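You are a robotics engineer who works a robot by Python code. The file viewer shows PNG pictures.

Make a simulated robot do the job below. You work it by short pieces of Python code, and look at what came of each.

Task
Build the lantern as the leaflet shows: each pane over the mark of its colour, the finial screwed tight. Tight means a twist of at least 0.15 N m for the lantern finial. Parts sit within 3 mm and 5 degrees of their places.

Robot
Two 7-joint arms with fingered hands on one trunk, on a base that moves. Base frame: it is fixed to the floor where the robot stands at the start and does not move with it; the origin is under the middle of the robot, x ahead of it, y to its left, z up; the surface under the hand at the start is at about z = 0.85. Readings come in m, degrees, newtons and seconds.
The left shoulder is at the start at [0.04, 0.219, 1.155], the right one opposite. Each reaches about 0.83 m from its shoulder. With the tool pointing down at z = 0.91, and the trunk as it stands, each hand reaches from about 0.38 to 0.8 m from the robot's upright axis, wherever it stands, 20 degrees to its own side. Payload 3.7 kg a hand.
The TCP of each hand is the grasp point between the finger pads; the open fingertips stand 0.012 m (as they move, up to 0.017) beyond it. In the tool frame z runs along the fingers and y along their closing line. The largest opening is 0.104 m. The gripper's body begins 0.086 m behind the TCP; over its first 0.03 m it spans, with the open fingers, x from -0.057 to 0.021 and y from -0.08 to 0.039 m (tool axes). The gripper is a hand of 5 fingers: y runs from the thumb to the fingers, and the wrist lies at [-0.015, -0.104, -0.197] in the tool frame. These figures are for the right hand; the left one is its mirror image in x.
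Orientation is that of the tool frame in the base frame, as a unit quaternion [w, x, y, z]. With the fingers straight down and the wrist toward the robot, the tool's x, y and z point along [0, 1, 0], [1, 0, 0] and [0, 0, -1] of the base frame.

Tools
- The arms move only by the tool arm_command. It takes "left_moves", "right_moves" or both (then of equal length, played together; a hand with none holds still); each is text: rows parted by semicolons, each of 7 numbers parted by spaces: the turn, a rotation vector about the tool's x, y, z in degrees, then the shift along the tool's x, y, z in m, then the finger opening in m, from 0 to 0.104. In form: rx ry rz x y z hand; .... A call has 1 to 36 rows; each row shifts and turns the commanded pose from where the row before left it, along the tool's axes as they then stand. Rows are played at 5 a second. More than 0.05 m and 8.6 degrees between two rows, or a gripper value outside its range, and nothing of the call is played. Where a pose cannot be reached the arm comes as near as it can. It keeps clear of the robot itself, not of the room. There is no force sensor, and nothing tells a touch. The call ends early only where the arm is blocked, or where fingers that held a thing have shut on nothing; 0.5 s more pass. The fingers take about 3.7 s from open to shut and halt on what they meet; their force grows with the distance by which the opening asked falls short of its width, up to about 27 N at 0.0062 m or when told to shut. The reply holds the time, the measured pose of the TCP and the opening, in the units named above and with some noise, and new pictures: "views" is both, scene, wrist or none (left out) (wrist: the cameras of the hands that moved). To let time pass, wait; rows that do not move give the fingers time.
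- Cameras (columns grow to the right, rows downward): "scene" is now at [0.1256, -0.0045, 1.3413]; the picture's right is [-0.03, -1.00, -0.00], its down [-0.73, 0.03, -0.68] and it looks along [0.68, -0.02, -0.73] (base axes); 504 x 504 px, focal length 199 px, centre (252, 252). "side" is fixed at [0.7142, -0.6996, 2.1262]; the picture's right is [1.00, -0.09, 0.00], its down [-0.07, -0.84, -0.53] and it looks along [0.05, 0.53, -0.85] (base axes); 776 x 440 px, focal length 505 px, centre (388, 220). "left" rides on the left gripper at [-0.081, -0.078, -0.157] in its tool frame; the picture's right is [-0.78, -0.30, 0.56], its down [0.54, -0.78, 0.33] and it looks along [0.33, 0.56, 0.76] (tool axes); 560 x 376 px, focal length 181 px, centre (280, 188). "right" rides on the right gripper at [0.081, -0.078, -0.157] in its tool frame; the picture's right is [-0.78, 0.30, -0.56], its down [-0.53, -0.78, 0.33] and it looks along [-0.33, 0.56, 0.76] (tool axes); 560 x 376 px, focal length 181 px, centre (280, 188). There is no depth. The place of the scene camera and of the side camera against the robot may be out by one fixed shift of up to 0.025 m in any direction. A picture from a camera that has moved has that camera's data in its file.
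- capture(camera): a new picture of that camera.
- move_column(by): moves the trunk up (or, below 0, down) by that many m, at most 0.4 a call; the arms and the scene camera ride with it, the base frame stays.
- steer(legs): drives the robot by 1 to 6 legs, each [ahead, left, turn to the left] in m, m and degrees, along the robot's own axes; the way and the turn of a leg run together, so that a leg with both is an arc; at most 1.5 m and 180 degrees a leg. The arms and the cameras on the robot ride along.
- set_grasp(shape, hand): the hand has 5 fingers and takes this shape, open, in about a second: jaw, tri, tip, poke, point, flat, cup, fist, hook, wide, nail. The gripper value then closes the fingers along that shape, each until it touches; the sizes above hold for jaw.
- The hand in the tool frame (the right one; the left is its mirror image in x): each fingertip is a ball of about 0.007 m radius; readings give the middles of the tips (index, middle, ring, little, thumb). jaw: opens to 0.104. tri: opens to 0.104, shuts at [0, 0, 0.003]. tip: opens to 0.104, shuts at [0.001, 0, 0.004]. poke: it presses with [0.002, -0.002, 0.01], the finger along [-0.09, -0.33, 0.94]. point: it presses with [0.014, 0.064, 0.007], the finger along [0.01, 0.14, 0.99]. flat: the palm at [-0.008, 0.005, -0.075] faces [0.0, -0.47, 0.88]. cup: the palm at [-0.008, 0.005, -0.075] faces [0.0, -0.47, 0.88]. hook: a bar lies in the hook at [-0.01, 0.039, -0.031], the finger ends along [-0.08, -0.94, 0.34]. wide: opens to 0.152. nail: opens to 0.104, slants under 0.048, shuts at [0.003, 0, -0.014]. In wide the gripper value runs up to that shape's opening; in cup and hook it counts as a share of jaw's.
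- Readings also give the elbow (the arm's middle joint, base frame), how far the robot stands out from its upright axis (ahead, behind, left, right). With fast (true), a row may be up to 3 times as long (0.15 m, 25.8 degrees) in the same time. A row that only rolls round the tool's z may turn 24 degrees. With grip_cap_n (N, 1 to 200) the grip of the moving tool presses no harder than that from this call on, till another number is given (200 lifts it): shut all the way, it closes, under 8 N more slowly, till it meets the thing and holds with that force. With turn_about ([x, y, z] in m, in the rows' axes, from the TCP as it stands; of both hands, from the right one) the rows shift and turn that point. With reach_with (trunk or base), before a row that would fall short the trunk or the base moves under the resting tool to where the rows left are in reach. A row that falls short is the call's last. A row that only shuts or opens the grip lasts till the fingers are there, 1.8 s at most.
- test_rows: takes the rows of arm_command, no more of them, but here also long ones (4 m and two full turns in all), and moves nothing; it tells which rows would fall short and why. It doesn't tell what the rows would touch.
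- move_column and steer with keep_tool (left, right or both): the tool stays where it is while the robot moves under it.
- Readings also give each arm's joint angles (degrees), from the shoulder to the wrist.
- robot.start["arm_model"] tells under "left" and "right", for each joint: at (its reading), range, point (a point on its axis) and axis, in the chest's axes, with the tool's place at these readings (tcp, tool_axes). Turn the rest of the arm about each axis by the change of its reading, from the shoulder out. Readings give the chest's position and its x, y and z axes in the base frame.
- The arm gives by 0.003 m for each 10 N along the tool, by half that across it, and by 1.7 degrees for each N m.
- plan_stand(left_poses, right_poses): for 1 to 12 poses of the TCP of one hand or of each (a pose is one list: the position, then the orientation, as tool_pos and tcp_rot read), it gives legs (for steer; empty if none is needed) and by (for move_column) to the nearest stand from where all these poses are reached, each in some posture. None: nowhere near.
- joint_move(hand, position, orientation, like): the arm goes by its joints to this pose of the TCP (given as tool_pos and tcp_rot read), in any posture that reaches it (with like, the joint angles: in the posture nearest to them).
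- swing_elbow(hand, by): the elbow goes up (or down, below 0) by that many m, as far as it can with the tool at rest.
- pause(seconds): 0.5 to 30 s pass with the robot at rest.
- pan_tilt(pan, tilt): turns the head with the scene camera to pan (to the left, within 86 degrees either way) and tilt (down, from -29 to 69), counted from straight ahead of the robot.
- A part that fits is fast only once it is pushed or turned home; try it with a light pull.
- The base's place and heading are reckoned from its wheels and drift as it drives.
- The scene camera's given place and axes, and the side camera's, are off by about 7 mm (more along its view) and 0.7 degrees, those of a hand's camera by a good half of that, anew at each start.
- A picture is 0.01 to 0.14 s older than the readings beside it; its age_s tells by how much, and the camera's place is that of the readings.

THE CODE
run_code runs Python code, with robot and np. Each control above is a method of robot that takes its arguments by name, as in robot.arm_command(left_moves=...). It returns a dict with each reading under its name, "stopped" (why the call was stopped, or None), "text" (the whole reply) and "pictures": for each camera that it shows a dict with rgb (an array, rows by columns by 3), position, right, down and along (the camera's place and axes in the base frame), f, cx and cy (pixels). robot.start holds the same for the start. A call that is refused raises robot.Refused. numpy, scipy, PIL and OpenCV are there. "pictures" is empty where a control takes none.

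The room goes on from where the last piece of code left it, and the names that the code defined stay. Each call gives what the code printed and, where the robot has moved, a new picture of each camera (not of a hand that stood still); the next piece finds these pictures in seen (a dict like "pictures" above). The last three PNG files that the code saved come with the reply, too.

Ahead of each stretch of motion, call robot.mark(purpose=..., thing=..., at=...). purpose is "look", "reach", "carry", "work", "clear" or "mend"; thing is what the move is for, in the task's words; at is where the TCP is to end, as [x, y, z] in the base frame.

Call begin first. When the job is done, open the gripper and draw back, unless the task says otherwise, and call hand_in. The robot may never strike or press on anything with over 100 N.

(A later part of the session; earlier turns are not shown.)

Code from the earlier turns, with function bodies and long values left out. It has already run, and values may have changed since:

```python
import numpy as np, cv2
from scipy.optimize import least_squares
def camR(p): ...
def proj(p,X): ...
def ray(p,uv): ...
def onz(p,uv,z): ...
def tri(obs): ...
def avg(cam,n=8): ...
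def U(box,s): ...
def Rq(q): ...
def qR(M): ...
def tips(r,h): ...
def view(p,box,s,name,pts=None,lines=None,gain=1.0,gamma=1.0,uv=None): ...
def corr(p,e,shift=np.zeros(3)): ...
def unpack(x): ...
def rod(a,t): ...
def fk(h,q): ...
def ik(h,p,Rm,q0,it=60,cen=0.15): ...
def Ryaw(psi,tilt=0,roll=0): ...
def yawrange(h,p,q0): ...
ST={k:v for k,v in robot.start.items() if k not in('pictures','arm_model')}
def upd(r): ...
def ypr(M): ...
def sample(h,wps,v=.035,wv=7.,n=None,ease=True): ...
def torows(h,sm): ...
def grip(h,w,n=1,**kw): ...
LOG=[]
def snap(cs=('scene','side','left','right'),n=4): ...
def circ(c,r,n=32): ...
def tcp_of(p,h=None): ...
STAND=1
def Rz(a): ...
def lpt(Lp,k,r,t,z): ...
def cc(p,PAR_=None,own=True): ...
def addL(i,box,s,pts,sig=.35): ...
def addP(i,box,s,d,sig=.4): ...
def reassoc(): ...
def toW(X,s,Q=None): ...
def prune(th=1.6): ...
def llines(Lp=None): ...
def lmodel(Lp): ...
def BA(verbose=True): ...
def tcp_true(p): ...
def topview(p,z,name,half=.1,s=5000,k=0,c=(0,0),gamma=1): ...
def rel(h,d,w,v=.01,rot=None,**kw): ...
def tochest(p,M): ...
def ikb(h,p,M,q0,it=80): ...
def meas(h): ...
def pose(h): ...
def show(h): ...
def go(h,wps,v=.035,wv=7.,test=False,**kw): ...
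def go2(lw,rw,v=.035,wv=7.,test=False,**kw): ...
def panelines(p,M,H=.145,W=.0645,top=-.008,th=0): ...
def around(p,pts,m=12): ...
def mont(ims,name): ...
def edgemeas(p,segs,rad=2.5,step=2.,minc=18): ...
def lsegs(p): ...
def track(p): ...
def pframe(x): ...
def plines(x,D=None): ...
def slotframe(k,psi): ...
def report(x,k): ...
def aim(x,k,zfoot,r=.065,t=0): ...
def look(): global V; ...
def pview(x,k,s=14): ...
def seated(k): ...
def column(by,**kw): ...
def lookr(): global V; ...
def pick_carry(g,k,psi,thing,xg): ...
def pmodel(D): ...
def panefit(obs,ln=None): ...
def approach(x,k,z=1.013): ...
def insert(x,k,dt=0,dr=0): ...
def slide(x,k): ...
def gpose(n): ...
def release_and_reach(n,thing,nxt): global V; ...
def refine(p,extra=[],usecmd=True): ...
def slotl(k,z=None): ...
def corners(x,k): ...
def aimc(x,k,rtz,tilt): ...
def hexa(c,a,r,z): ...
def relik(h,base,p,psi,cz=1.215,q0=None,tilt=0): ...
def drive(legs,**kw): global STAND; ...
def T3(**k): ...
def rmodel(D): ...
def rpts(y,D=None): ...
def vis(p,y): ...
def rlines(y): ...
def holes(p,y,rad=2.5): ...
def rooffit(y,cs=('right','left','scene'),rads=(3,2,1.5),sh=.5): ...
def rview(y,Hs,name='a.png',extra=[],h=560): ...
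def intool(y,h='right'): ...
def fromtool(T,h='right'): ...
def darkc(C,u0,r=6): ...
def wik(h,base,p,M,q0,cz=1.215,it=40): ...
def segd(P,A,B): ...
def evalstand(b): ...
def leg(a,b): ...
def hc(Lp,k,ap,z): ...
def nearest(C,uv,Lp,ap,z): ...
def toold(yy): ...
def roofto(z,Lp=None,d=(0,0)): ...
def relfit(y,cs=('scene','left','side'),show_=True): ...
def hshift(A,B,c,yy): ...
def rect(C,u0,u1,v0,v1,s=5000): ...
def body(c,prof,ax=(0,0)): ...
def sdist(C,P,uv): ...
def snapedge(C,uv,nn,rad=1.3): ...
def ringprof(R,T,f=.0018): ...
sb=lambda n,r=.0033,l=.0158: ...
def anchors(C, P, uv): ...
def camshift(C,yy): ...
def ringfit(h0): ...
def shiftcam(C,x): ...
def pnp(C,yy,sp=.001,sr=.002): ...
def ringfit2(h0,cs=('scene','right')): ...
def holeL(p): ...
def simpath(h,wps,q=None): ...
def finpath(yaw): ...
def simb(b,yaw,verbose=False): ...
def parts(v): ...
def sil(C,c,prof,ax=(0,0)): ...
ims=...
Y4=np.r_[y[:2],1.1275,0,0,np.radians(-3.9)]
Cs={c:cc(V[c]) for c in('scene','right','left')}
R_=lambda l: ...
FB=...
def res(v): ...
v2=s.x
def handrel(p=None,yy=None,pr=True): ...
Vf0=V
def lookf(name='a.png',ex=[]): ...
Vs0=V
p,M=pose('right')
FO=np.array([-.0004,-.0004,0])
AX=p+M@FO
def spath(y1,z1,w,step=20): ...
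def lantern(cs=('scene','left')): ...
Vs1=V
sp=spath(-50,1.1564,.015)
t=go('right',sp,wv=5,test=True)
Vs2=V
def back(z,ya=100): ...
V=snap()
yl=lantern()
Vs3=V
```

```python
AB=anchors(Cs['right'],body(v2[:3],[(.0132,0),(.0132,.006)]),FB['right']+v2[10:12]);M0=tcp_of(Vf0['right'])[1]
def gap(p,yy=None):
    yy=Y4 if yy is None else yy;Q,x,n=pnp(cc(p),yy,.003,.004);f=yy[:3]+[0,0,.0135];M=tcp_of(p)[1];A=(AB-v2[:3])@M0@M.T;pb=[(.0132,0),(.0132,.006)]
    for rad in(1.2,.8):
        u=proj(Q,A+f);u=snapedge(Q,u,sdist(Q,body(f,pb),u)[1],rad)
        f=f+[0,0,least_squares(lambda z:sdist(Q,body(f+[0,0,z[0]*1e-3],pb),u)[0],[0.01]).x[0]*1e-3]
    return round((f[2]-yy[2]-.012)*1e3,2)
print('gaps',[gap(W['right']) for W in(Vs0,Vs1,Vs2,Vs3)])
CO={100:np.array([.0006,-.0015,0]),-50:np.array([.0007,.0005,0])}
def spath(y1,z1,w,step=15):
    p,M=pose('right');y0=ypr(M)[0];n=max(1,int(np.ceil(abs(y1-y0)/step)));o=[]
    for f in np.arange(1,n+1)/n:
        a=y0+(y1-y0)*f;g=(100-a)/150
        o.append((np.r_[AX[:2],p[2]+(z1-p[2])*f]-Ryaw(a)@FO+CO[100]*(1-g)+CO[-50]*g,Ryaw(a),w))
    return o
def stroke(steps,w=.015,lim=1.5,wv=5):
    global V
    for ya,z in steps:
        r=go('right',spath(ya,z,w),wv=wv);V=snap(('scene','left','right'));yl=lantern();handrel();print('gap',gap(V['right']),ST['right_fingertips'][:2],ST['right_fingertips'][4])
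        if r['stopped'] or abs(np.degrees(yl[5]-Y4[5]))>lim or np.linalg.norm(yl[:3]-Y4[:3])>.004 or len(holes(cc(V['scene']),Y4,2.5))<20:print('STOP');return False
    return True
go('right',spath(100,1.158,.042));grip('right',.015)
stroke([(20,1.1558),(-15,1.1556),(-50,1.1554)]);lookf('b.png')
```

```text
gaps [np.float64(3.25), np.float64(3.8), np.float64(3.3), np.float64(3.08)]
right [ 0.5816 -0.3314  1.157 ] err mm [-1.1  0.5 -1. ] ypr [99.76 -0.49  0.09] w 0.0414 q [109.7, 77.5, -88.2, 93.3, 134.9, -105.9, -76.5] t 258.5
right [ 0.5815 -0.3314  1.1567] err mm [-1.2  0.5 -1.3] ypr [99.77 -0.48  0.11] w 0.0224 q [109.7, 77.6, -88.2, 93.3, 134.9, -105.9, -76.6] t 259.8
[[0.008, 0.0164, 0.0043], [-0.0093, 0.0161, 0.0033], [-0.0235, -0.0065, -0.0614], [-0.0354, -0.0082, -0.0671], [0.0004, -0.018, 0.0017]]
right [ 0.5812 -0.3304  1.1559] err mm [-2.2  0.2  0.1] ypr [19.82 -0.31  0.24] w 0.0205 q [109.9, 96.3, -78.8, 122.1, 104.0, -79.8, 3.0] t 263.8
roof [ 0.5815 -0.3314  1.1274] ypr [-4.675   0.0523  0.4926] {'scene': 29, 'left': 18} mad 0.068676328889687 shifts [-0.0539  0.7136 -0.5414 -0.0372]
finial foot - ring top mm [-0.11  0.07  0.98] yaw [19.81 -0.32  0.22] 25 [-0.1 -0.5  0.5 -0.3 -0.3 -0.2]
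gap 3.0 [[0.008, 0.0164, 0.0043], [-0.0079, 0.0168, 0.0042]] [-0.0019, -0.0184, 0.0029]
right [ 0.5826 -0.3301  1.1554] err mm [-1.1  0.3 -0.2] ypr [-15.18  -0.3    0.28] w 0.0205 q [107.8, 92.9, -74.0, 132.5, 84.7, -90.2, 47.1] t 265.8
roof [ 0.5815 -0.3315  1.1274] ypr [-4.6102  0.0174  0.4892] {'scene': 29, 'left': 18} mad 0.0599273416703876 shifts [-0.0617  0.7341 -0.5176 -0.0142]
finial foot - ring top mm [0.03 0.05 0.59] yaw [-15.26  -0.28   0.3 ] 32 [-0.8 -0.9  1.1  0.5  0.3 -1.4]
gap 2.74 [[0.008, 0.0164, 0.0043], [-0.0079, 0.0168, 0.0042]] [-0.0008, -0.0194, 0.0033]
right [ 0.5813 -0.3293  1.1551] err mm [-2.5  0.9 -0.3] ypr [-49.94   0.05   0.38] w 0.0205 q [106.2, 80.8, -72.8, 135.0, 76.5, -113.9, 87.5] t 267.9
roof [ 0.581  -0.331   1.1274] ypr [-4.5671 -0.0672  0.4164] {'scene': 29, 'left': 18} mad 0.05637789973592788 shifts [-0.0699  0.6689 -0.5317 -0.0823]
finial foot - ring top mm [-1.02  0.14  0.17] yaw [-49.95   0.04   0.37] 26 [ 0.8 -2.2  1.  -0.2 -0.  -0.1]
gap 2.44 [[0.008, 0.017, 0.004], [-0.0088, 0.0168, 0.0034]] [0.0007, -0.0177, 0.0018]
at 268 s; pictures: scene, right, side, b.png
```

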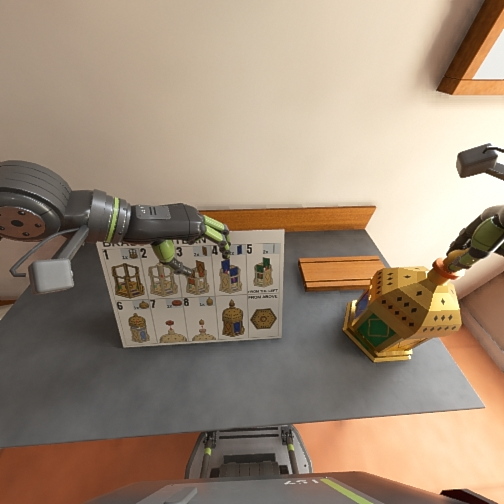

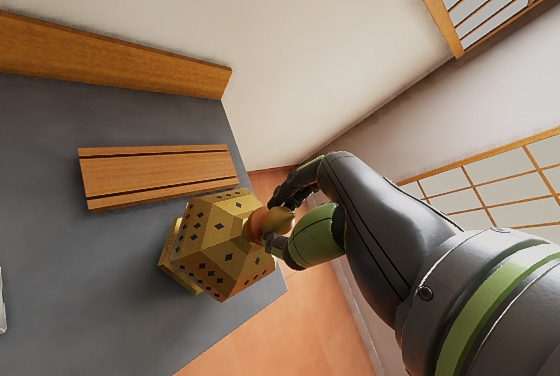

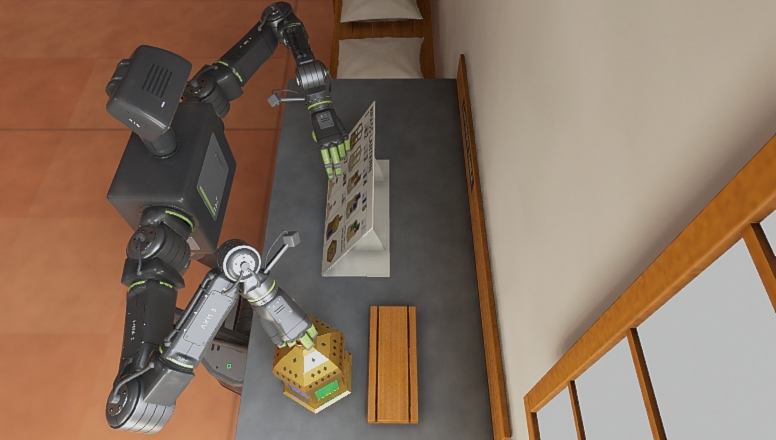

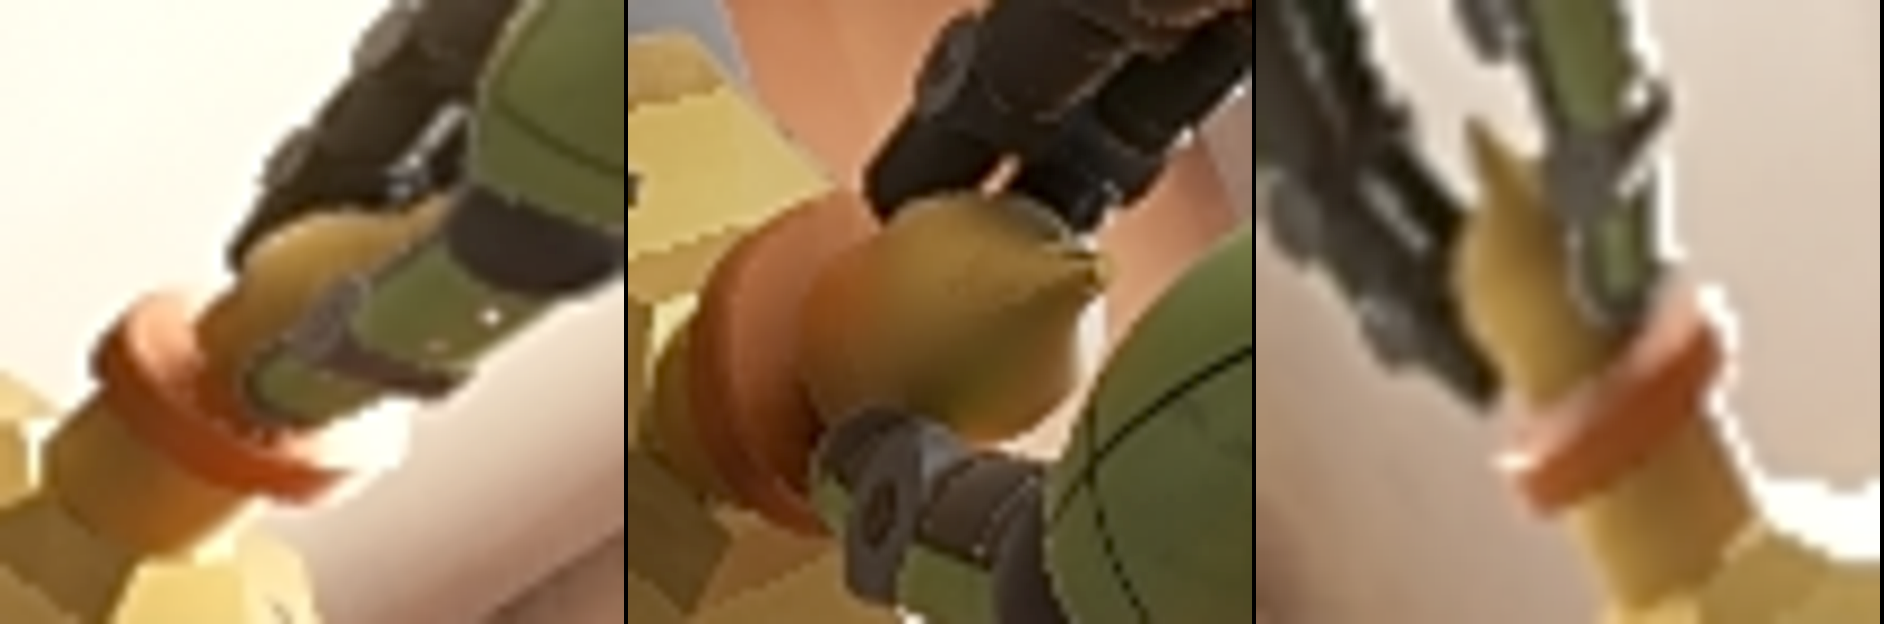

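```python
CO[-50]=np.array([.0012,.0003,0])
def regrip(z,w=.015,**kw):
    global V
    back(z);V=snap(('scene','left','right'));yl=lantern();Y4[:2]=yl[:2];Y4[5]=yl[5];d=handrel();print('gap',gap(V['right']));OPEN.append(V)
    if np.linalg.norm(d[:2])>1.6:
        CO[100][:2]-=d[:2]*.7e-3;go('right',spath(100,z,.042))
    grip('right',w,**kw)
OPEN=[Vs3]
regrip(1.1575)
stroke([(50,1.1558),(0,1.1553),(-48,1.1549)]);lookf('c.png')
```

```text
right [ 0.5805 -0.3298  1.1559] err mm [-3.3  0.5  0.5] ypr [-49.9    0.1    0.29] w 0.043 q [106.1, 80.7, -72.9, 134.9, 76.5, -113.9, 87.4] t 269.4
[[0.0088, 0.0274, 0.0035], [-0.0084, 0.0283, 0.0038], [-0.0249, -0.0066, -0.056], [-0.0375, -0.0072, -0.0633], [0.0001, -0.0288, 0.0033]]
right [ 0.5797 -0.3315  1.1582] err mm [-3.   0.4  0.7] ypr [99.87 -0.4  -0.13] w 0.043 q [105.0, 77.6, -82.0, 93.5, 134.2, -107.0, -75.4] t 273.9
roof [ 0.581  -0.3308  1.1277] ypr [-4.6913  0.0729  0.4722] {'scene': 29, 'left': 18} mad 0.06117888454393366 shifts [-0.0753  0.7617 -0.4853 -0.0126]
finial foot - ring top mm [-0.08  0.03  2.14] yaw [99.65 -0.42 -0.11] 32 [ 0.4  1.3 -0.5  0.2  0.4 -3.9]
gap 2.26
right [ 0.5795 -0.3318  1.1577] err mm [-3.2  0.1  0.2] ypr [99.76 -0.4  -0.06] w 0.0225 q [104.9, 77.6, -82.0, 93.6, 134.2, -106.9, -75.3] t 275.2
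[[0.0082, 0.0149, 0.0046], [-0.0088, 0.0174, 0.0043], [-0.0238, -0.0065, -0.0609], [-0.0366, -0.0071, -0.0671], [-0.0001, -0.0204, 0.0033]]
right [ 0.5812 -0.3312  1.1567] err mm [-2.2 -0.2  0.9] ypr [49.8  -0.3   0.04] w 0.0223 q [105.0, 91.9, -77.6, 110.3, 120.5, -84.4, -31.6] t 278.0
roof [ 0.5815 -0.3313  1.1269] ypr [-4.8018  0.0342  0.2292] {'scene': 29, 'left': 19} mad 0.05758619298783285 shifts [-0.013   0.439  -0.8107  0.2777]
finial foot - ring top mm [-0.31 -0.1   0.77] yaw [49.55 -0.32  0.11] 30 [-0.1  1.1 -0.1  1.   0.7 -4.3]
gap 2.44 [[0.0082, 0.0149, 0.0046], [-0.0088, 0.0174, 0.0043]] [0.0008, -0.0193, 0.0024]
right [ 0.5816 -0.3301  1.1556] err mm [-2.4  0.6  0.3] ypr [-0.13 -0.26  0.28] w 0.0223 q [103.2, 95.7, -70.4, 128.5, 92.6, -83.1, 28.2] t 280.6
roof [ 0.5818 -0.3313  1.1273] ypr [-4.6827  0.0553  0.2259] {'scene': 29, 'left': 19} mad 0.059191210962245305 shifts [-0.0933  0.626  -0.6597  0.3957]
finial foot - ring top mm [-0.17  0.37  0.51] yaw [-0.21 -0.22  0.27] 30 [-0.3 -0.1  1.1 -0.1  0.6 -1.4]
gap 2.38 [[0.0082, 0.0149, 0.0046], [-0.0088, 0.0173, 0.0036]] [0.0008, -0.0193, 0.0024]
right [ 0.5816 -0.3305  1.1548] err mm [-2.7 -0.1 -0.1] ypr [-48.08  -0.03  -0.17] w 0.0229 q [109.2, 81.3, -76.3, 134.8, 76.4, -112.3, 85.4] t 283.3
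roof [ 0.581  -0.3316  1.1266] ypr [-4.4536  0.0799  0.347 ] {'scene': 29, 'left': 18} mad 0.07455437941146936 shifts [-0.1252  0.4367 -0.7426  0.3142]
finial foot - ring top mm [ 0.14  0.39 -0.35] yaw [-48.42  -0.03  -0.14] 26 [ 1.   0.3  1.1  0.3 -0.5 -5.9]
gap 1.8 [[0.0082, 0.0149, 0.0046], [-0.0088, 0.0173, 0.0036]] [0.0008, -0.0193, 0.0024]
at 283 s; pictures: scene, side, c.png
```

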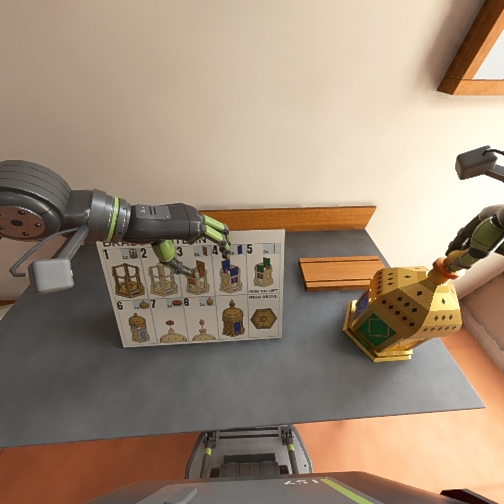

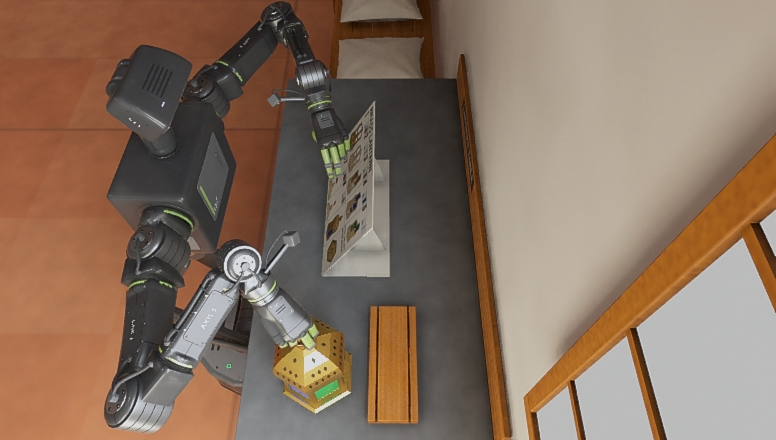

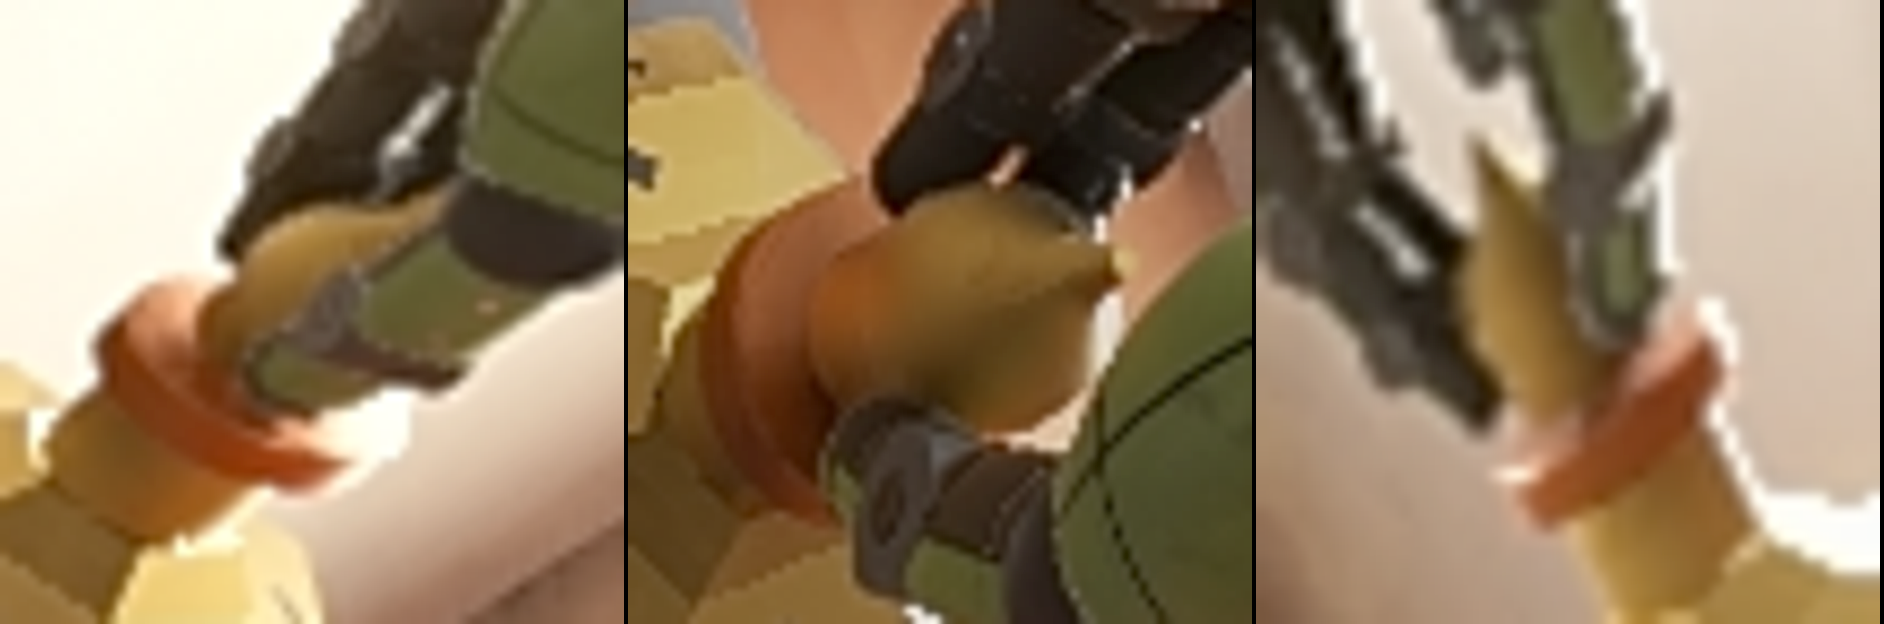

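```python
def relrot(A,B):
    # hand's turn between two pictures of its camera, from the room's far features
    a,b=[cv2.cvtColor(p['rgb'].astype(np.uint8),cv2.COLOR_RGB2GRAY) for p in(A,B)];b=np.clip(b*(a.mean()/b.mean()),0,255).astype(np.uint8)
    m=np.full(a.shape,255,np.uint8);cv2.fillPoly(m,[np.array([(145,180),(310,140),(370,150),(470,215),(560,230),(560,376),(380,376),(330,290),(145,315)])],0)
    p0=cv2.goodFeaturesToTrack(a,150,.02,7,mask=m);p1,st,_=cv2.calcOpticalFlowPyrLK(a,b,p0,None,winSize=(19,19),maxLevel=2)
    p0,p1=p0[st[:,0]==1,0]+.5,p1[st[:,0]==1,0]+.5;C=cc(A);X=[]
    for u in p0:
        o,r=ray(C,u);r=r/np.linalg.norm(r);t=[2.5]
        if r[0]>0:t.append((1.1-o[0])/r[0])
        if r[2]<0:
            t.append(-o[2]/r[2]);k=(.853-o[2])/r[2];q=o+k*r
            if .39<q[0]<1.05 and -.53<q[1]<.8:t.append(k)
        X.append(o+r*min(t))
    s=least_squares(lambda x:np.r_[(proj(shiftcam(C,x),np.array(X))-p1).ravel()/.1,x[:3]/.002],np.zeros(6),x_scale=.001,loss='soft_l1')
    return 'shift mm',np.round(s.x[:3]*1e3,2),'turn deg',np.round(np.degrees(s.x[3:]),3),len(X)
def back(z,ya=100):
    A=snap(('right',))['right'];grip('right',.042);B=snap(('right',))['right'];print('release',*relrot(A,B))
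    go('right',spath(ya,z,.042),wv=8)
regrip(1.1565)
stroke([(62,1.155),(25,1.1545),(-12,1.1543),(-48,1.154)]);lookf('a.png')
```

```text
right [ 0.5817 -0.3298  1.1544] err mm [-2.7  0.7 -0.5] ypr [-48.03   0.15  -0.14] w 0.0416 q [109.1, 81.3, -76.4, 134.8, 76.5, -112.2, 85.2] t 284.6
[[0.0093, 0.0282, 0.004], [-0.009, 0.0276, 0.0048], [-0.0252, -0.0071, -0.0558], [-0.0365, -0.0074, -0.0625], [-0.0004, -0.0286, 0.0032]]
release shift mm [-1.71 -0.61 -0.29] turn deg [0.077 0.026 0.115] 109
right [ 0.5799 -0.331   1.157 ] err mm [-2.8  0.9  0.5] ypr [99.81 -0.26 -0.15] w 0.0416 q [105.7, 77.6, -82.9, 93.6, 134.3, -106.7, -75.5] t 289.3
roof [ 0.5812 -0.3313  1.1276] ypr [-4.5238 -0.0051  0.3137] {'scene': 29, 'left': 18} mad 0.06292528573863354 shifts [-0.0627  0.7973 -0.4572  0.3965]
finial foot - ring top mm [-0.2   0.71  1.28] yaw [99.56 -0.3  -0.14] 32 [ 0.6  1.5 -0.1  0.6  0.4 -4.3]
gap 1.89
right [ 0.5808 -0.332   1.1557] err mm [-1.9 -0.1 -0.8] ypr [99.74 -0.44 -0.11] w 0.0232 q [105.5, 77.6, -82.9, 93.5, 134.2, -106.7, -75.6] t 290.4
[[0.008, 0.0179, 0.0043], [-0.0095, 0.0189, 0.0031], [-0.0246, -0.0065, -0.0604], [-0.0354, -0.008, -0.0663], [-0.0004, -0.0183, 0.0027]]
right [ 0.5804 -0.3319  1.1552] err mm [-2.8 -0.6  0.2] ypr [61.76 -0.27 -0.22] w 0.0228 q [105.8, 88.9, -79.7, 106.0, 125.2, -88.7, -43.6] t 292.8
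roof [ 0.5811 -0.3306  1.1274] ypr [-5.0051 -0.0019  0.4928] {'scene': 29, 'left': 18} mad 0.06705366965828378 shifts [-0.1205  0.5983 -0.1982 -0.0119]
finial foot - ring top mm [-0.38 -0.93  0.23] yaw [61.92 -0.32 -0.24] 29 [-0.6 -0.2  0.5  0.6 -0.6  2.7]
gap 1.59 [[0.0079, 0.0173, 0.0032], [-0.0093, 0.0182, 0.0029]] [-0.0004, -0.0183, 0.0027]
right [ 0.5804 -0.3308  1.1553] err mm [-3.3 -0.   0.8] ypr [24.86 -0.13  0.32] w 0.0228 q [105.0, 96.0, -75.0, 120.3, 107.2, -79.3, -3.3] t 294.9
roof [ 0.5812 -0.3307  1.1272] ypr [-5.0054 -0.101   0.3103] {'scene': 29, 'left': 18} mad 0.05260368392281167 shifts [-0.1119  0.4436 -0.3526 -0.0573]
finial foot - ring top mm [-0.65 -0.53 -0.77] yaw [25.09 -0.12  0.31] 24 [ 1.2 -0.1 -0.4 -0.1  0.1  4. ]
gap 1.63 [[0.0079, 0.0173, 0.0032], [-0.0093, 0.0182, 0.0029]] [-0.0004, -0.0183, 0.0027]
right [ 0.5819 -0.3301  1.1547] err mm [-2.1  0.5  0.4] ypr [-12.39   0.04  -0.11] w 0.0228 q [103.0, 93.5, -69.6, 131.9, 85.9, -88.8, 43.6] t 297.2
roof [ 0.5817 -0.3306  1.1268] ypr [-5.0584 -0.1177  0.3237] {'scene': 29, 'left': 18} mad 0.05833674282980672 shifts [ 0.05    0.3534 -0.6842  0.2801]
finial foot - ring top mm [-1.05 -0.33 -0.6 ] yaw [-12.06   0.06  -0.15] 32 [-1.6 -1.3  1.  -0.6  0.5  5.7]
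gap 1.53 [[0.0079, 0.0173, 0.0032], [-0.0093, 0.0182, 0.0029]] [-0.0004, -0.0183, 0.0027]
right [ 0.5818 -0.3302  1.1549] err mm [-2.5  0.3  0.9] ypr [-48.06   0.15   0.12] w 0.0228 q [106.8, 81.5, -74.0, 134.9, 76.2, -112.1, 85.2] t 299.4
roof [ 0.5816 -0.3309  1.127 ] ypr [-5.1438 -0.0712  0.2333] {'scene': 29, 'left': 17} mad 0.06122053457099261 shifts [-0.0352  0.5107 -0.592   0.3306]
finial foot - ring top mm [-0.89  0.32 -0.84] yaw [-47.67   0.16   0.08] 26 [-0.7 -0.5  0.3 -0.4  0.6  6.9]
gap 0.35 [[0.0079, 0.0173, 0.0032], [-0.0093, 0.0182, 0.0029]] [-0.0004, -0.0183, 0.0027]
at 299 s; pictures: scene, side, a.png
```

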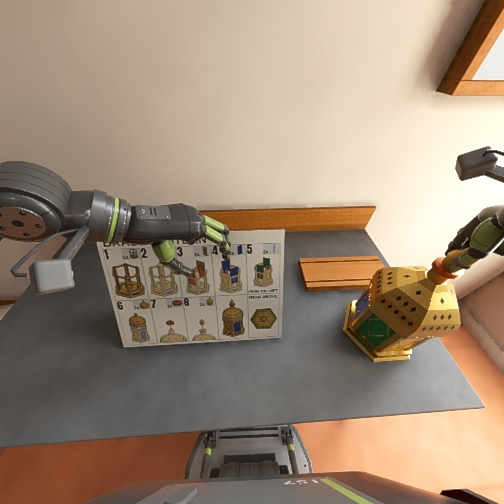

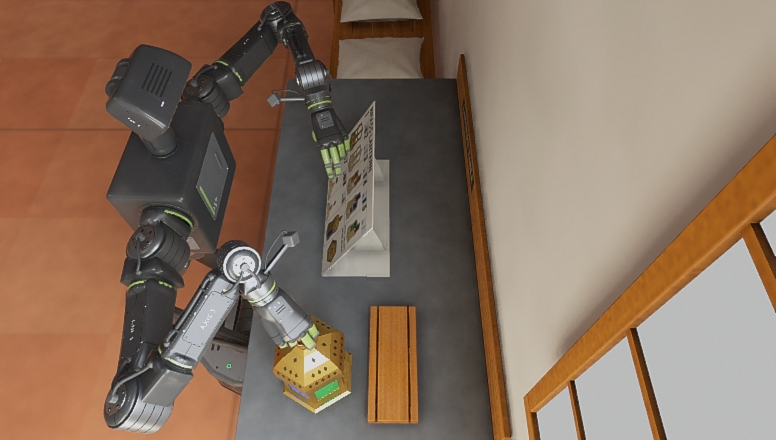

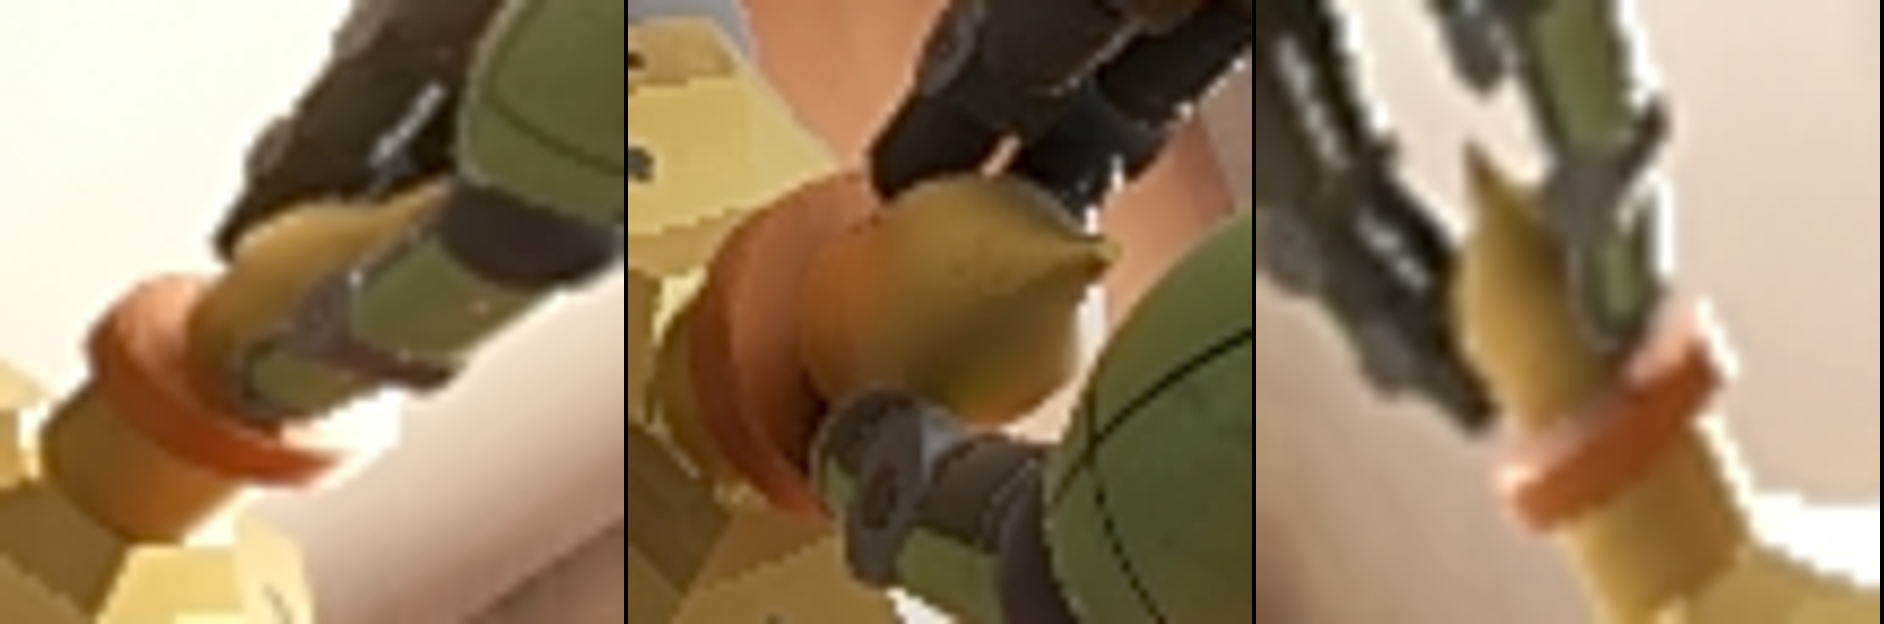

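```python
CO[-50]=np.array([.0018,.0003,0]);CO[100]+=[.0003,0,0]
regrip(1.156,w=.012,grip_cap_n=18)
SER=[snap(('right',))['right']]
def stroke(steps,w=.012,lim=1.5,wv=5):
    global V
    for ya,z in steps:
        r=go('right',spath(ya,z,w),wv=wv);V=snap(('scene','left','right'));SER.append(V['right']);yl=lantern();handrel();print('gap',gap(V['right']),ST['right_fingertips'][:2],ST['right_fingertips'][4])
        lag=ypr(meas('right')[1])[0]-ya+.15
        if r['stopped'] or lag>.35 or abs(np.degrees(yl[5]-Y4[5]))>lim or np.linalg.norm(yl[:3]-Y4[:3])>.004 or len(holes(cc(V['scene']),Y4,2.5))<20:print('STOP lag',lag);return False
    return True
stroke([(65,1.1535),(35,1.1528),(10,1.1526),(-12,1.1525),(-30,1.1524),(-48,1.1523)]);lookf('b.png')
mont([view(q,(245,170,325,275),3.3,None,gamma=.7) for q in SER],'c.png')
```

```text
right [ 0.5817 -0.3298  1.1545] err mm [-2.7  0.7  0.5] ypr [-47.88   0.17   0.17] w 0.0409 q [106.8, 81.6, -74.0, 135.0, 76.3, -112.2, 85.2] t 300.9
[[0.0093, 0.0278, 0.0042], [-0.0089, 0.0277, 0.0037], [-0.0259, -0.0067, -0.0563], [-0.036, -0.0092, -0.0619], [0.0004, -0.029, 0.0021]]
release shift mm [-1.13  0.36 -0.74] turn deg [ 0.007 -0.054  0.047] 106
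right [ 0.5803 -0.3318  1.1562] err mm [-2.7  0.1  0.2] ypr [99.74 -0.21 -0.13] w 0.0409 q [100.9, 77.8, -77.8, 94.0, 133.2, -107.0, -75.2] t 305.5
roof [ 0.5814 -0.331   1.1267] ypr [-5.1617 -0.0388  0.2459] {'scene': 29, 'left': 18} mad 0.06495101169675374 shifts [-0.0035  0.2755 -0.372   0.6484]
finial foot - ring top mm [-1.13 -0.26  0.51] yaw [99.44 -0.21 -0.11] 32 [-1.1  1.1  0.8 -0.   0.3 -5.2]
gap 1.47
right [ 0.5802 -0.332   1.155 ] err mm [-2.8 -0.1 -1. ] ypr [99.7  -0.04 -0.04] w 0.0195 q [100.8, 77.8, -77.9, 94.1, 133.2, -106.9, -75.1] t 306.6
[[0.0092, 0.0146, 0.0038], [-0.0093, 0.0172, 0.0047], [-0.0249, -0.007, -0.0601], [-0.0359, -0.0073, -0.0659], [-0.0002, -0.0184, 0.003]]
right [ 0.5797 -0.3308  1.1543] err mm [-3.8  0.5  0.8] ypr [64.82 -0.28  0.13] w 0.0189 q [100.4, 88.3, -75.4, 105.1, 126.2, -89.4, -46.7] t 308.9
roof [ 0.5819 -0.3306  1.1267] ypr [-5.0442  0.0263  0.1552] {'scene': 29, 'left': 18} mad 0.05896614997395777 shifts [-0.0417  0.2963 -0.6046  0.3282]
finial foot - ring top mm [-1.64  0.08 -1.03] yaw [64.6  -0.4   0.18] 29 [ 0.3  0.   0.2  2.4 -0.2 -3.8]
gap 1.4 [[0.0094, 0.0141, 0.004], [-0.0093, 0.0172, 0.0047]] [0.0, -0.0182, 0.0015]
right [ 0.5799 -0.3293  1.1533] err mm [-4.   1.5  0.5] ypr [34.85 -0.34  0.19] w 0.0187 q [99.8, 95.3, -72.2, 116.9, 113.0, -79.0, -15.6] t 310.9
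roof [ 0.582  -0.3308  1.1267] ypr [-5.0854  0.0059  0.1845] {'scene': 29, 'left': 18} mad 0.06540761831567687 shifts [-0.0624  0.3618 -0.5086  0.3761]
finial foot - ring top mm [-1.22  0.9  -1.5 ] yaw [34.59 -0.31  0.23] 28 [ 0.7  0.4  1.   0.3  0.8 -4.4]
gap 1.38 [[0.0084, 0.0135, 0.003], [-0.0079, 0.0174, 0.0038]] [0.0, -0.0182, 0.0015]
right [ 0.5826 -0.3288  1.1539] err mm [-1.7  1.9  1.3] ypr [ 9.85 -0.06  0.04] w 0.0181 q [98.7, 97.0, -68.4, 126.2, 98.0, -78.9, 15.5] t 312.5
roof [ 0.581  -0.3306  1.1267] ypr [-4.7563  0.0818  0.3243] {'scene': 29, 'left': 19} mad 0.06099235632647513 shifts [0.1375 0.0303 0.0746 0.0244]
finial foot - ring top mm [-0.3   1.38 -1.44] yaw [ 9.37 -0.02  0.08] 24 [-0.7  1.   0.5  0.7  0.8 -8.3]
gap 1.75 [[0.0093, 0.0142, 0.0044], [-0.0079, 0.0174, 0.0038]] [-0.0008, -0.0177, 0.0029]
right [ 0.5816 -0.3285  1.1532] err mm [-3.   2.1  0.7] ypr [-11.92  -0.15   0.09] w 0.0184 q [97.4, 94.2, -65.4, 132.4, 85.6, -87.1, 43.5] t 314.0
roof [ 0.581  -0.3312  1.1269] ypr [-4.83    0.1643  0.6458] {'scene': 29, 'left': 19} mad 0.07190688863893084 shifts [0.1333 0.0719 0.1602 0.1389]
finial foot - ring top mm [ 0.32  1.39 -1.79] yaw [-12.6   -0.13   0.1 ] 31 [  2.2  -0.7   0.7   0.3   0.3 -11.8]
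gap 2.0 [[0.0093, 0.0142, 0.0044], [-0.0097, 0.0175, 0.0038]] [0.0003, -0.0182, 0.0013]
right [ 0.5835 -0.3291  1.1535] err mm [-1.3  1.4  1.1] ypr [-29.96  -0.13   0.43] w 0.0182 q [96.7, 88.7, -63.8, 135.1, 78.7, -98.8, 65.1] t 315.4
roof [ 0.5808 -0.3312  1.1267] ypr [-4.7116  0.114   0.6402] {'scene': 29, 'left': 17} mad 0.060779991431303 shifts [0.1191 0.0411 0.1286 0.0414]
finial foot - ring top mm [ 0.87  1.78 -1.84] yaw [-30.57  -0.12   0.4 ] 32 [  0.8   0.1  -0.   -0.4   0.3 -10.5]
gap 1.44 [[0.0093, 0.0142, 0.0044], [-0.0097, 0.0175, 0.0038]] [-0.0014, -0.0173, 0.0023]
right [ 0.5829 -0.3297  1.1543] err mm [-2.   0.8  2. ] ypr [-48.08  -0.34   0.14] w 0.0187 q [103.1, 81.5, -70.8, 135.5, 75.3, -112.4, 85.6] t 316.8
roof [ 0.5794 -0.3315  1.1276] ypr [-4.4793 -0.3353  0.8448] {'scene': 29, 'left': 17} mad 0.06603270223071724 shifts [0.0091 0.0767 0.1539 0.1204]
finial foot - ring top mm [ 1.31  0.91 -2.46] yaw [-48.68  -0.33   0.12] 26 [  1.4  -0.7  -1.   -0.1   0.3 -10.3]
gap 2.28 [[0.0086, 0.0139, 0.0036], [-0.0097, 0.0175, 0.0038]] [-0.0014, -0.0173, 0.0023]
at 317 s; pictures: scene, right, side, b.png, c.png
```

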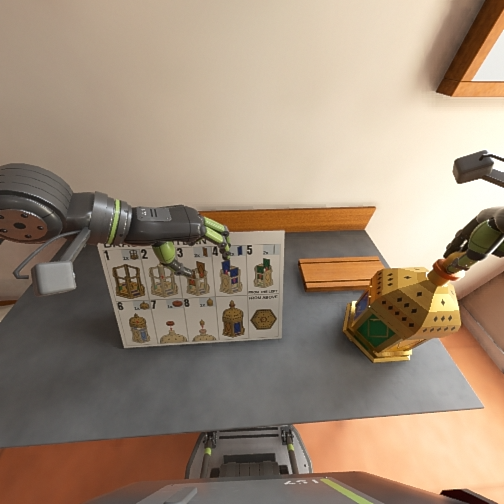

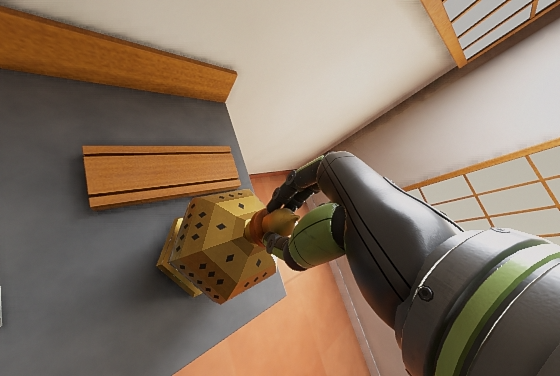

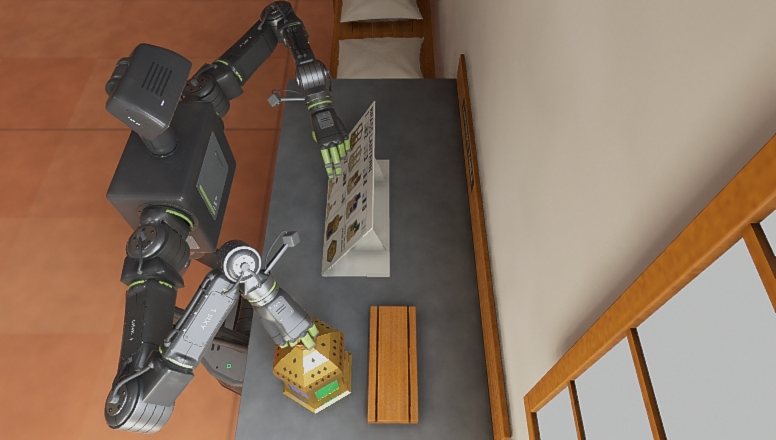

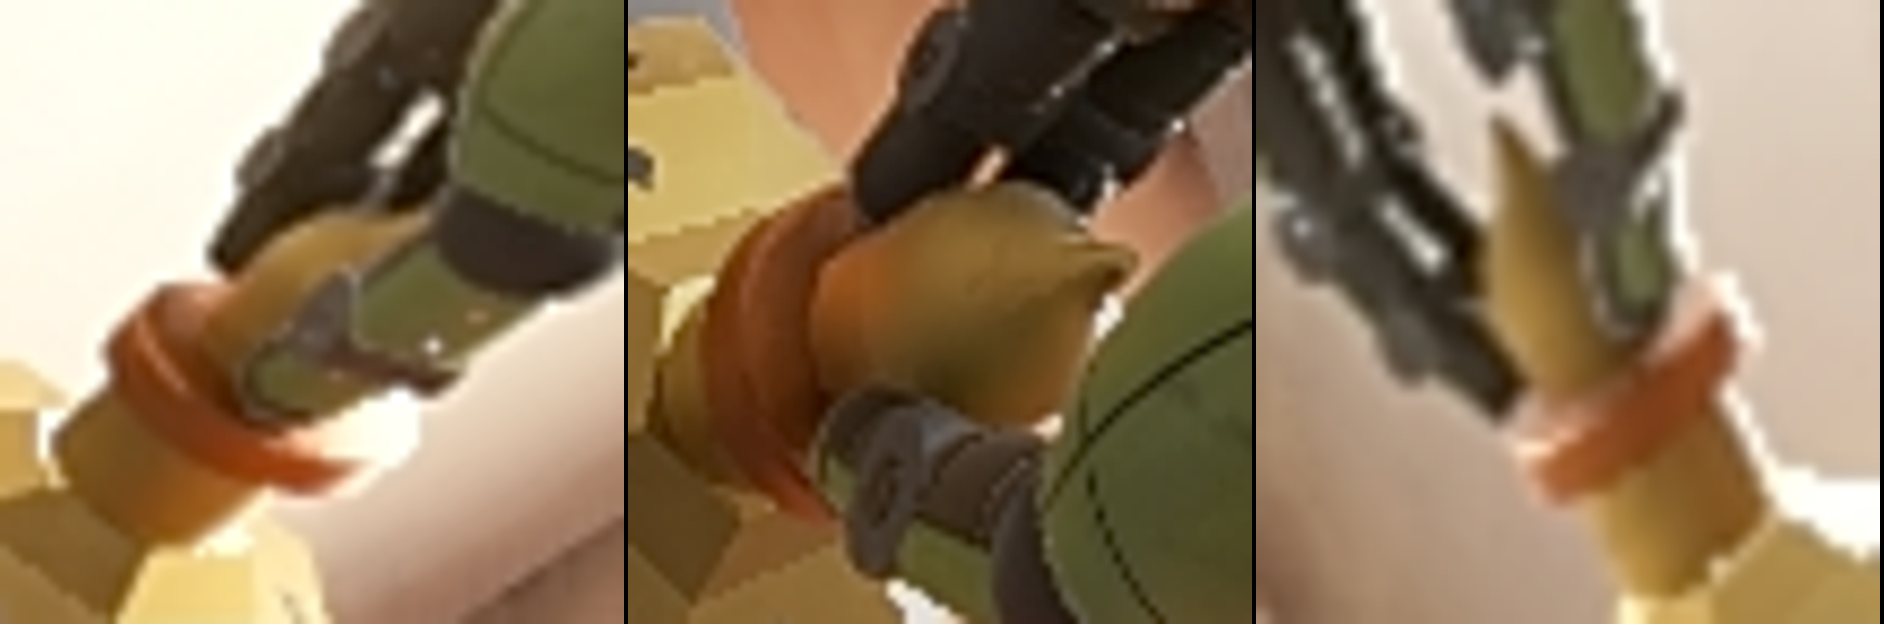

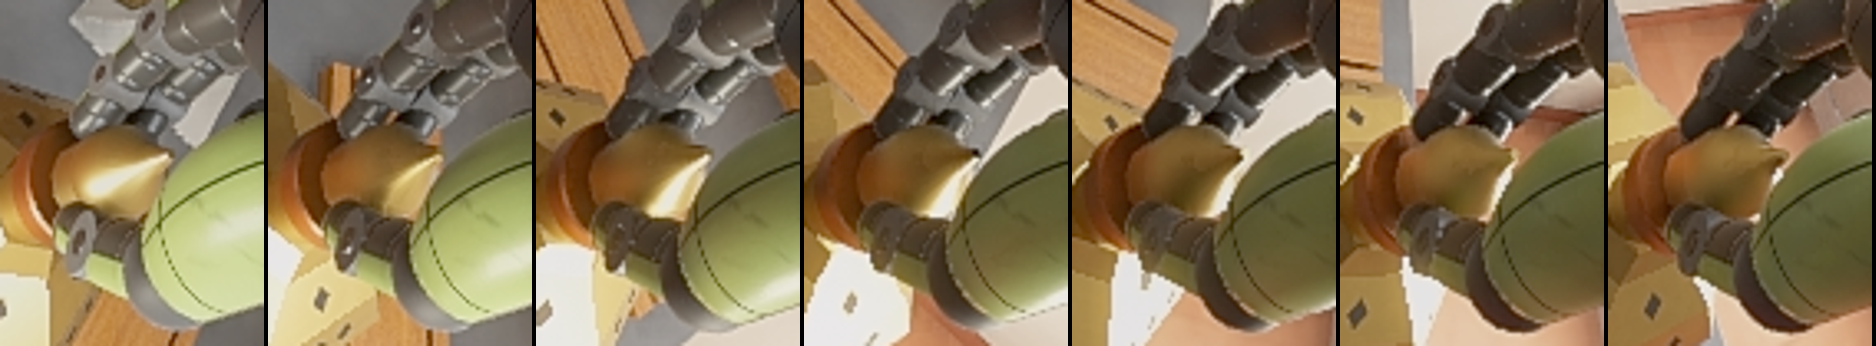

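```python
back(1.156)
V=snap();yl=lantern();Y4[:2]=yl[:2];Y4[5]=yl[5];d=handrel();print('gap',gap(V['right']));OPEN.append(V)
def rectv(C,c,az,s=12000,w=.028,z0=-.02,z1=.055):
    e=np.array([-np.sin(az),np.cos(az),0]);uu,vv=np.meshgrid(np.arange(-w,w,1/s),np.arange(z1,z0,-1/s));q=proj(C,c+uu.reshape(-1,1)*e+vv.reshape(-1,1)*[0,0,1])-.5
    return cv2.remap(C['rgb'].astype(np.uint8),q[:,0].reshape(uu.shape).astype(np.float32),q[:,1].reshape(uu.shape).astype(np.float32),cv2.INTER_CUBIC)
Ls=[q for q in LOG if q['cam']=='left' and q['stand']==STAND and q['st']['time']>245 and ypr(qR(q['st']['right_tcp_rot']))[0]<-45]
print([q['st']['time'] for q in Ls])
ims=[]
for q in Ls:
    Q=pnp(cc(q),Y4,.004,.004)[0];c=Y4[:3]+[0,0,.012];r=Q['position']-c;im=rectv(Q,c,np.arctan2(r[1],r[0]),7000)
    for z in(0,.0464):im[int((.055-z)*7000),::6]=(0,255,255)
    ims.append(im)
mont(ims,'a.png')
ims=[]
for W in OPEN:
    Q=pnp(cc(W['right']),Y4,.004,.004)[0];c=Y4[:3]+[0,0,.012];r=Q['position']-c;im=rectv(Q,c,np.arctan2(r[1],r[0]),7000,z0=-.05,z1=.05);ims.append(im)
mont(ims,'b.png')
```

```text
right [ 0.5809 -0.3303  1.1525] err mm [-4.   0.1  0.2] ypr [-48.06  -0.01  -0.04] w 0.0428 q [103.0, 81.5, -70.9, 135.4, 75.3, -112.4, 85.5] t 318.3
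[[0.0085, 0.0282, 0.0045], [-0.0073, 0.0284, 0.0042], [-0.0247, -0.0071, -0.0557], [-0.0369, -0.0081, -0.0628], [0.0, -0.029, 0.0032]]
release shift mm [-1.92 -1.31 -0.73] turn deg [ 0.035  0.138 -0.131] 61
right [ 0.5793 -0.3323  1.1561] err mm [-3.7 -0.4  0.1] ypr [99.92 -0.18 -0.31] w 0.0423 q [96.2, 77.8, -72.4, 94.2, 132.6, -107.7, -74.7] t 322.8
roof [ 0.5805 -0.3309  1.1266] ypr [-4.4538  0.0574  0.3607] {'scene': 29, 'left': 18} mad 0.0629529981506933 shifts [ 0.0719  0.1634 -0.1376  0.1347]
finial foot - ring top mm [-1.31 -0.27  0.75] yaw [99.64 -0.19 -0.28] 31 [-1.5  1.   0.4  0.1  0.6 -4.9]
gap 1.09
Traceback (most recent call last):
  File "code133", line 6, in <module>
    Ls=[q for q in LOG if q['cam']=='left' and q['stand']==STAND and q['st']['time']>245 and ypr(qR(q['st']['right_tcp_rot']))[0]<-45]
                                                                                                 ~~^^^^^^^^^^^^^^^^^^^^^^^^^^
  File "code5", line 4, in qR
    q=Rot.from_matrix(M).as_quat(); return [q[3],q[0],q[1],q[2]]
      ~~~~~~~~~~~~~~~^^^
ValueError: Expected `matrix` to have shape (3, 3) or (N, 3, 3), got (4,)
at 323 s; pictures: scene, right, side
```

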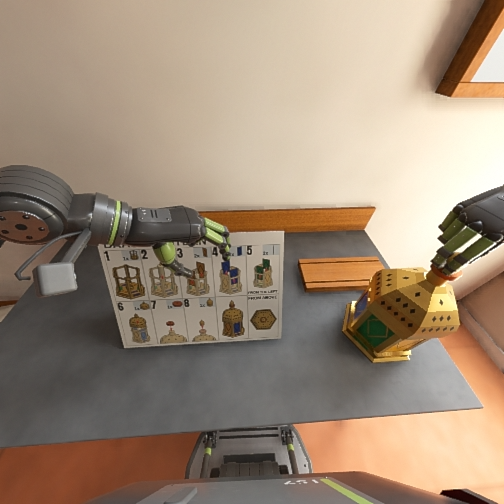

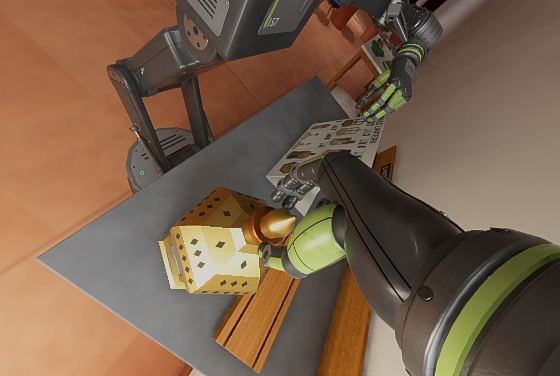

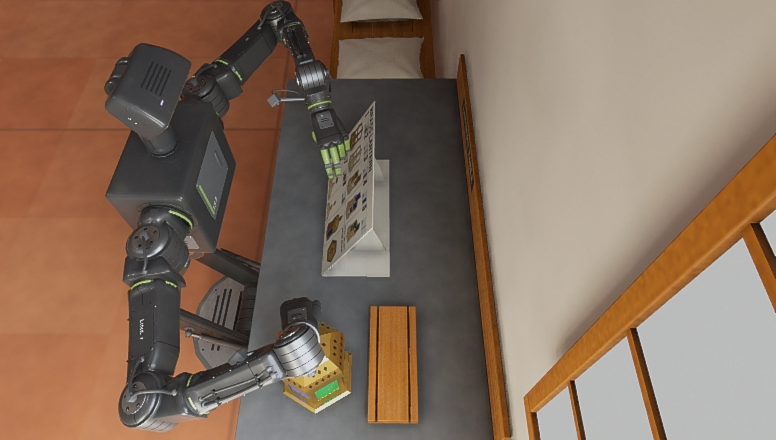

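```python
Ls=[q for q in LOG if q['cam']=='left' and q['stand']==STAND and q['st']['time']>245 and ypr(Rq(q['st']['right_tcp_rot']))[0]<-45]
print([q['st']['time'] for q in Ls])
ims=[]
for q in Ls:
    Q=pnp(cc(q),Y4,.004,.004)[0];c=Y4[:3]+[0,0,.012];r=Q['position']-c;im=rectv(Q,c,np.arctan2(r[1],r[0]),7000)
    for z in(0,.0464):im[int((.055-z)*7000),::6]=(0,255,255)
    ims.append(im)
mont(ims,'a.png')
ims=[]
for W in OPEN:
    Q=pnp(cc(W['right']),Y4,.004,.004)[0];c=Y4[:3]+[0,0,.012];r=Q['position']-c;im=rectv(Q,c,np.arctan2(r[1],r[0]),7000,z0=-.06,z1=.055)
    for z in(-.0215,.0464):im[int((.055-z)*7000),::6]=(0,255,255)
    ims.append(im)
mont(ims,'b.png');print([gap(W['right']) for W in OPEN],ST['right_elbow'],ST['chest position'],ST['chest axes'],ST['left_tool_pos'])
```

```text
[251.8, 267.9, 283.3, 299.4, 316.8]
[np.float64(3.1), np.float64(2.27), np.float64(1.91), np.float64(1.47), np.float64(1.09)] [0.3424, -0.4624, 1.2397] [0.2792, 0.071, 1.2213] [[0.9938, -0.1109, -0.0017], [0.1109, 0.9938, 0.0007], [0.0016, -0.0009, 1.0]] [0.6504, 0.1032, 1.1386]
at 323 s; pictures: a.png, b.png
```

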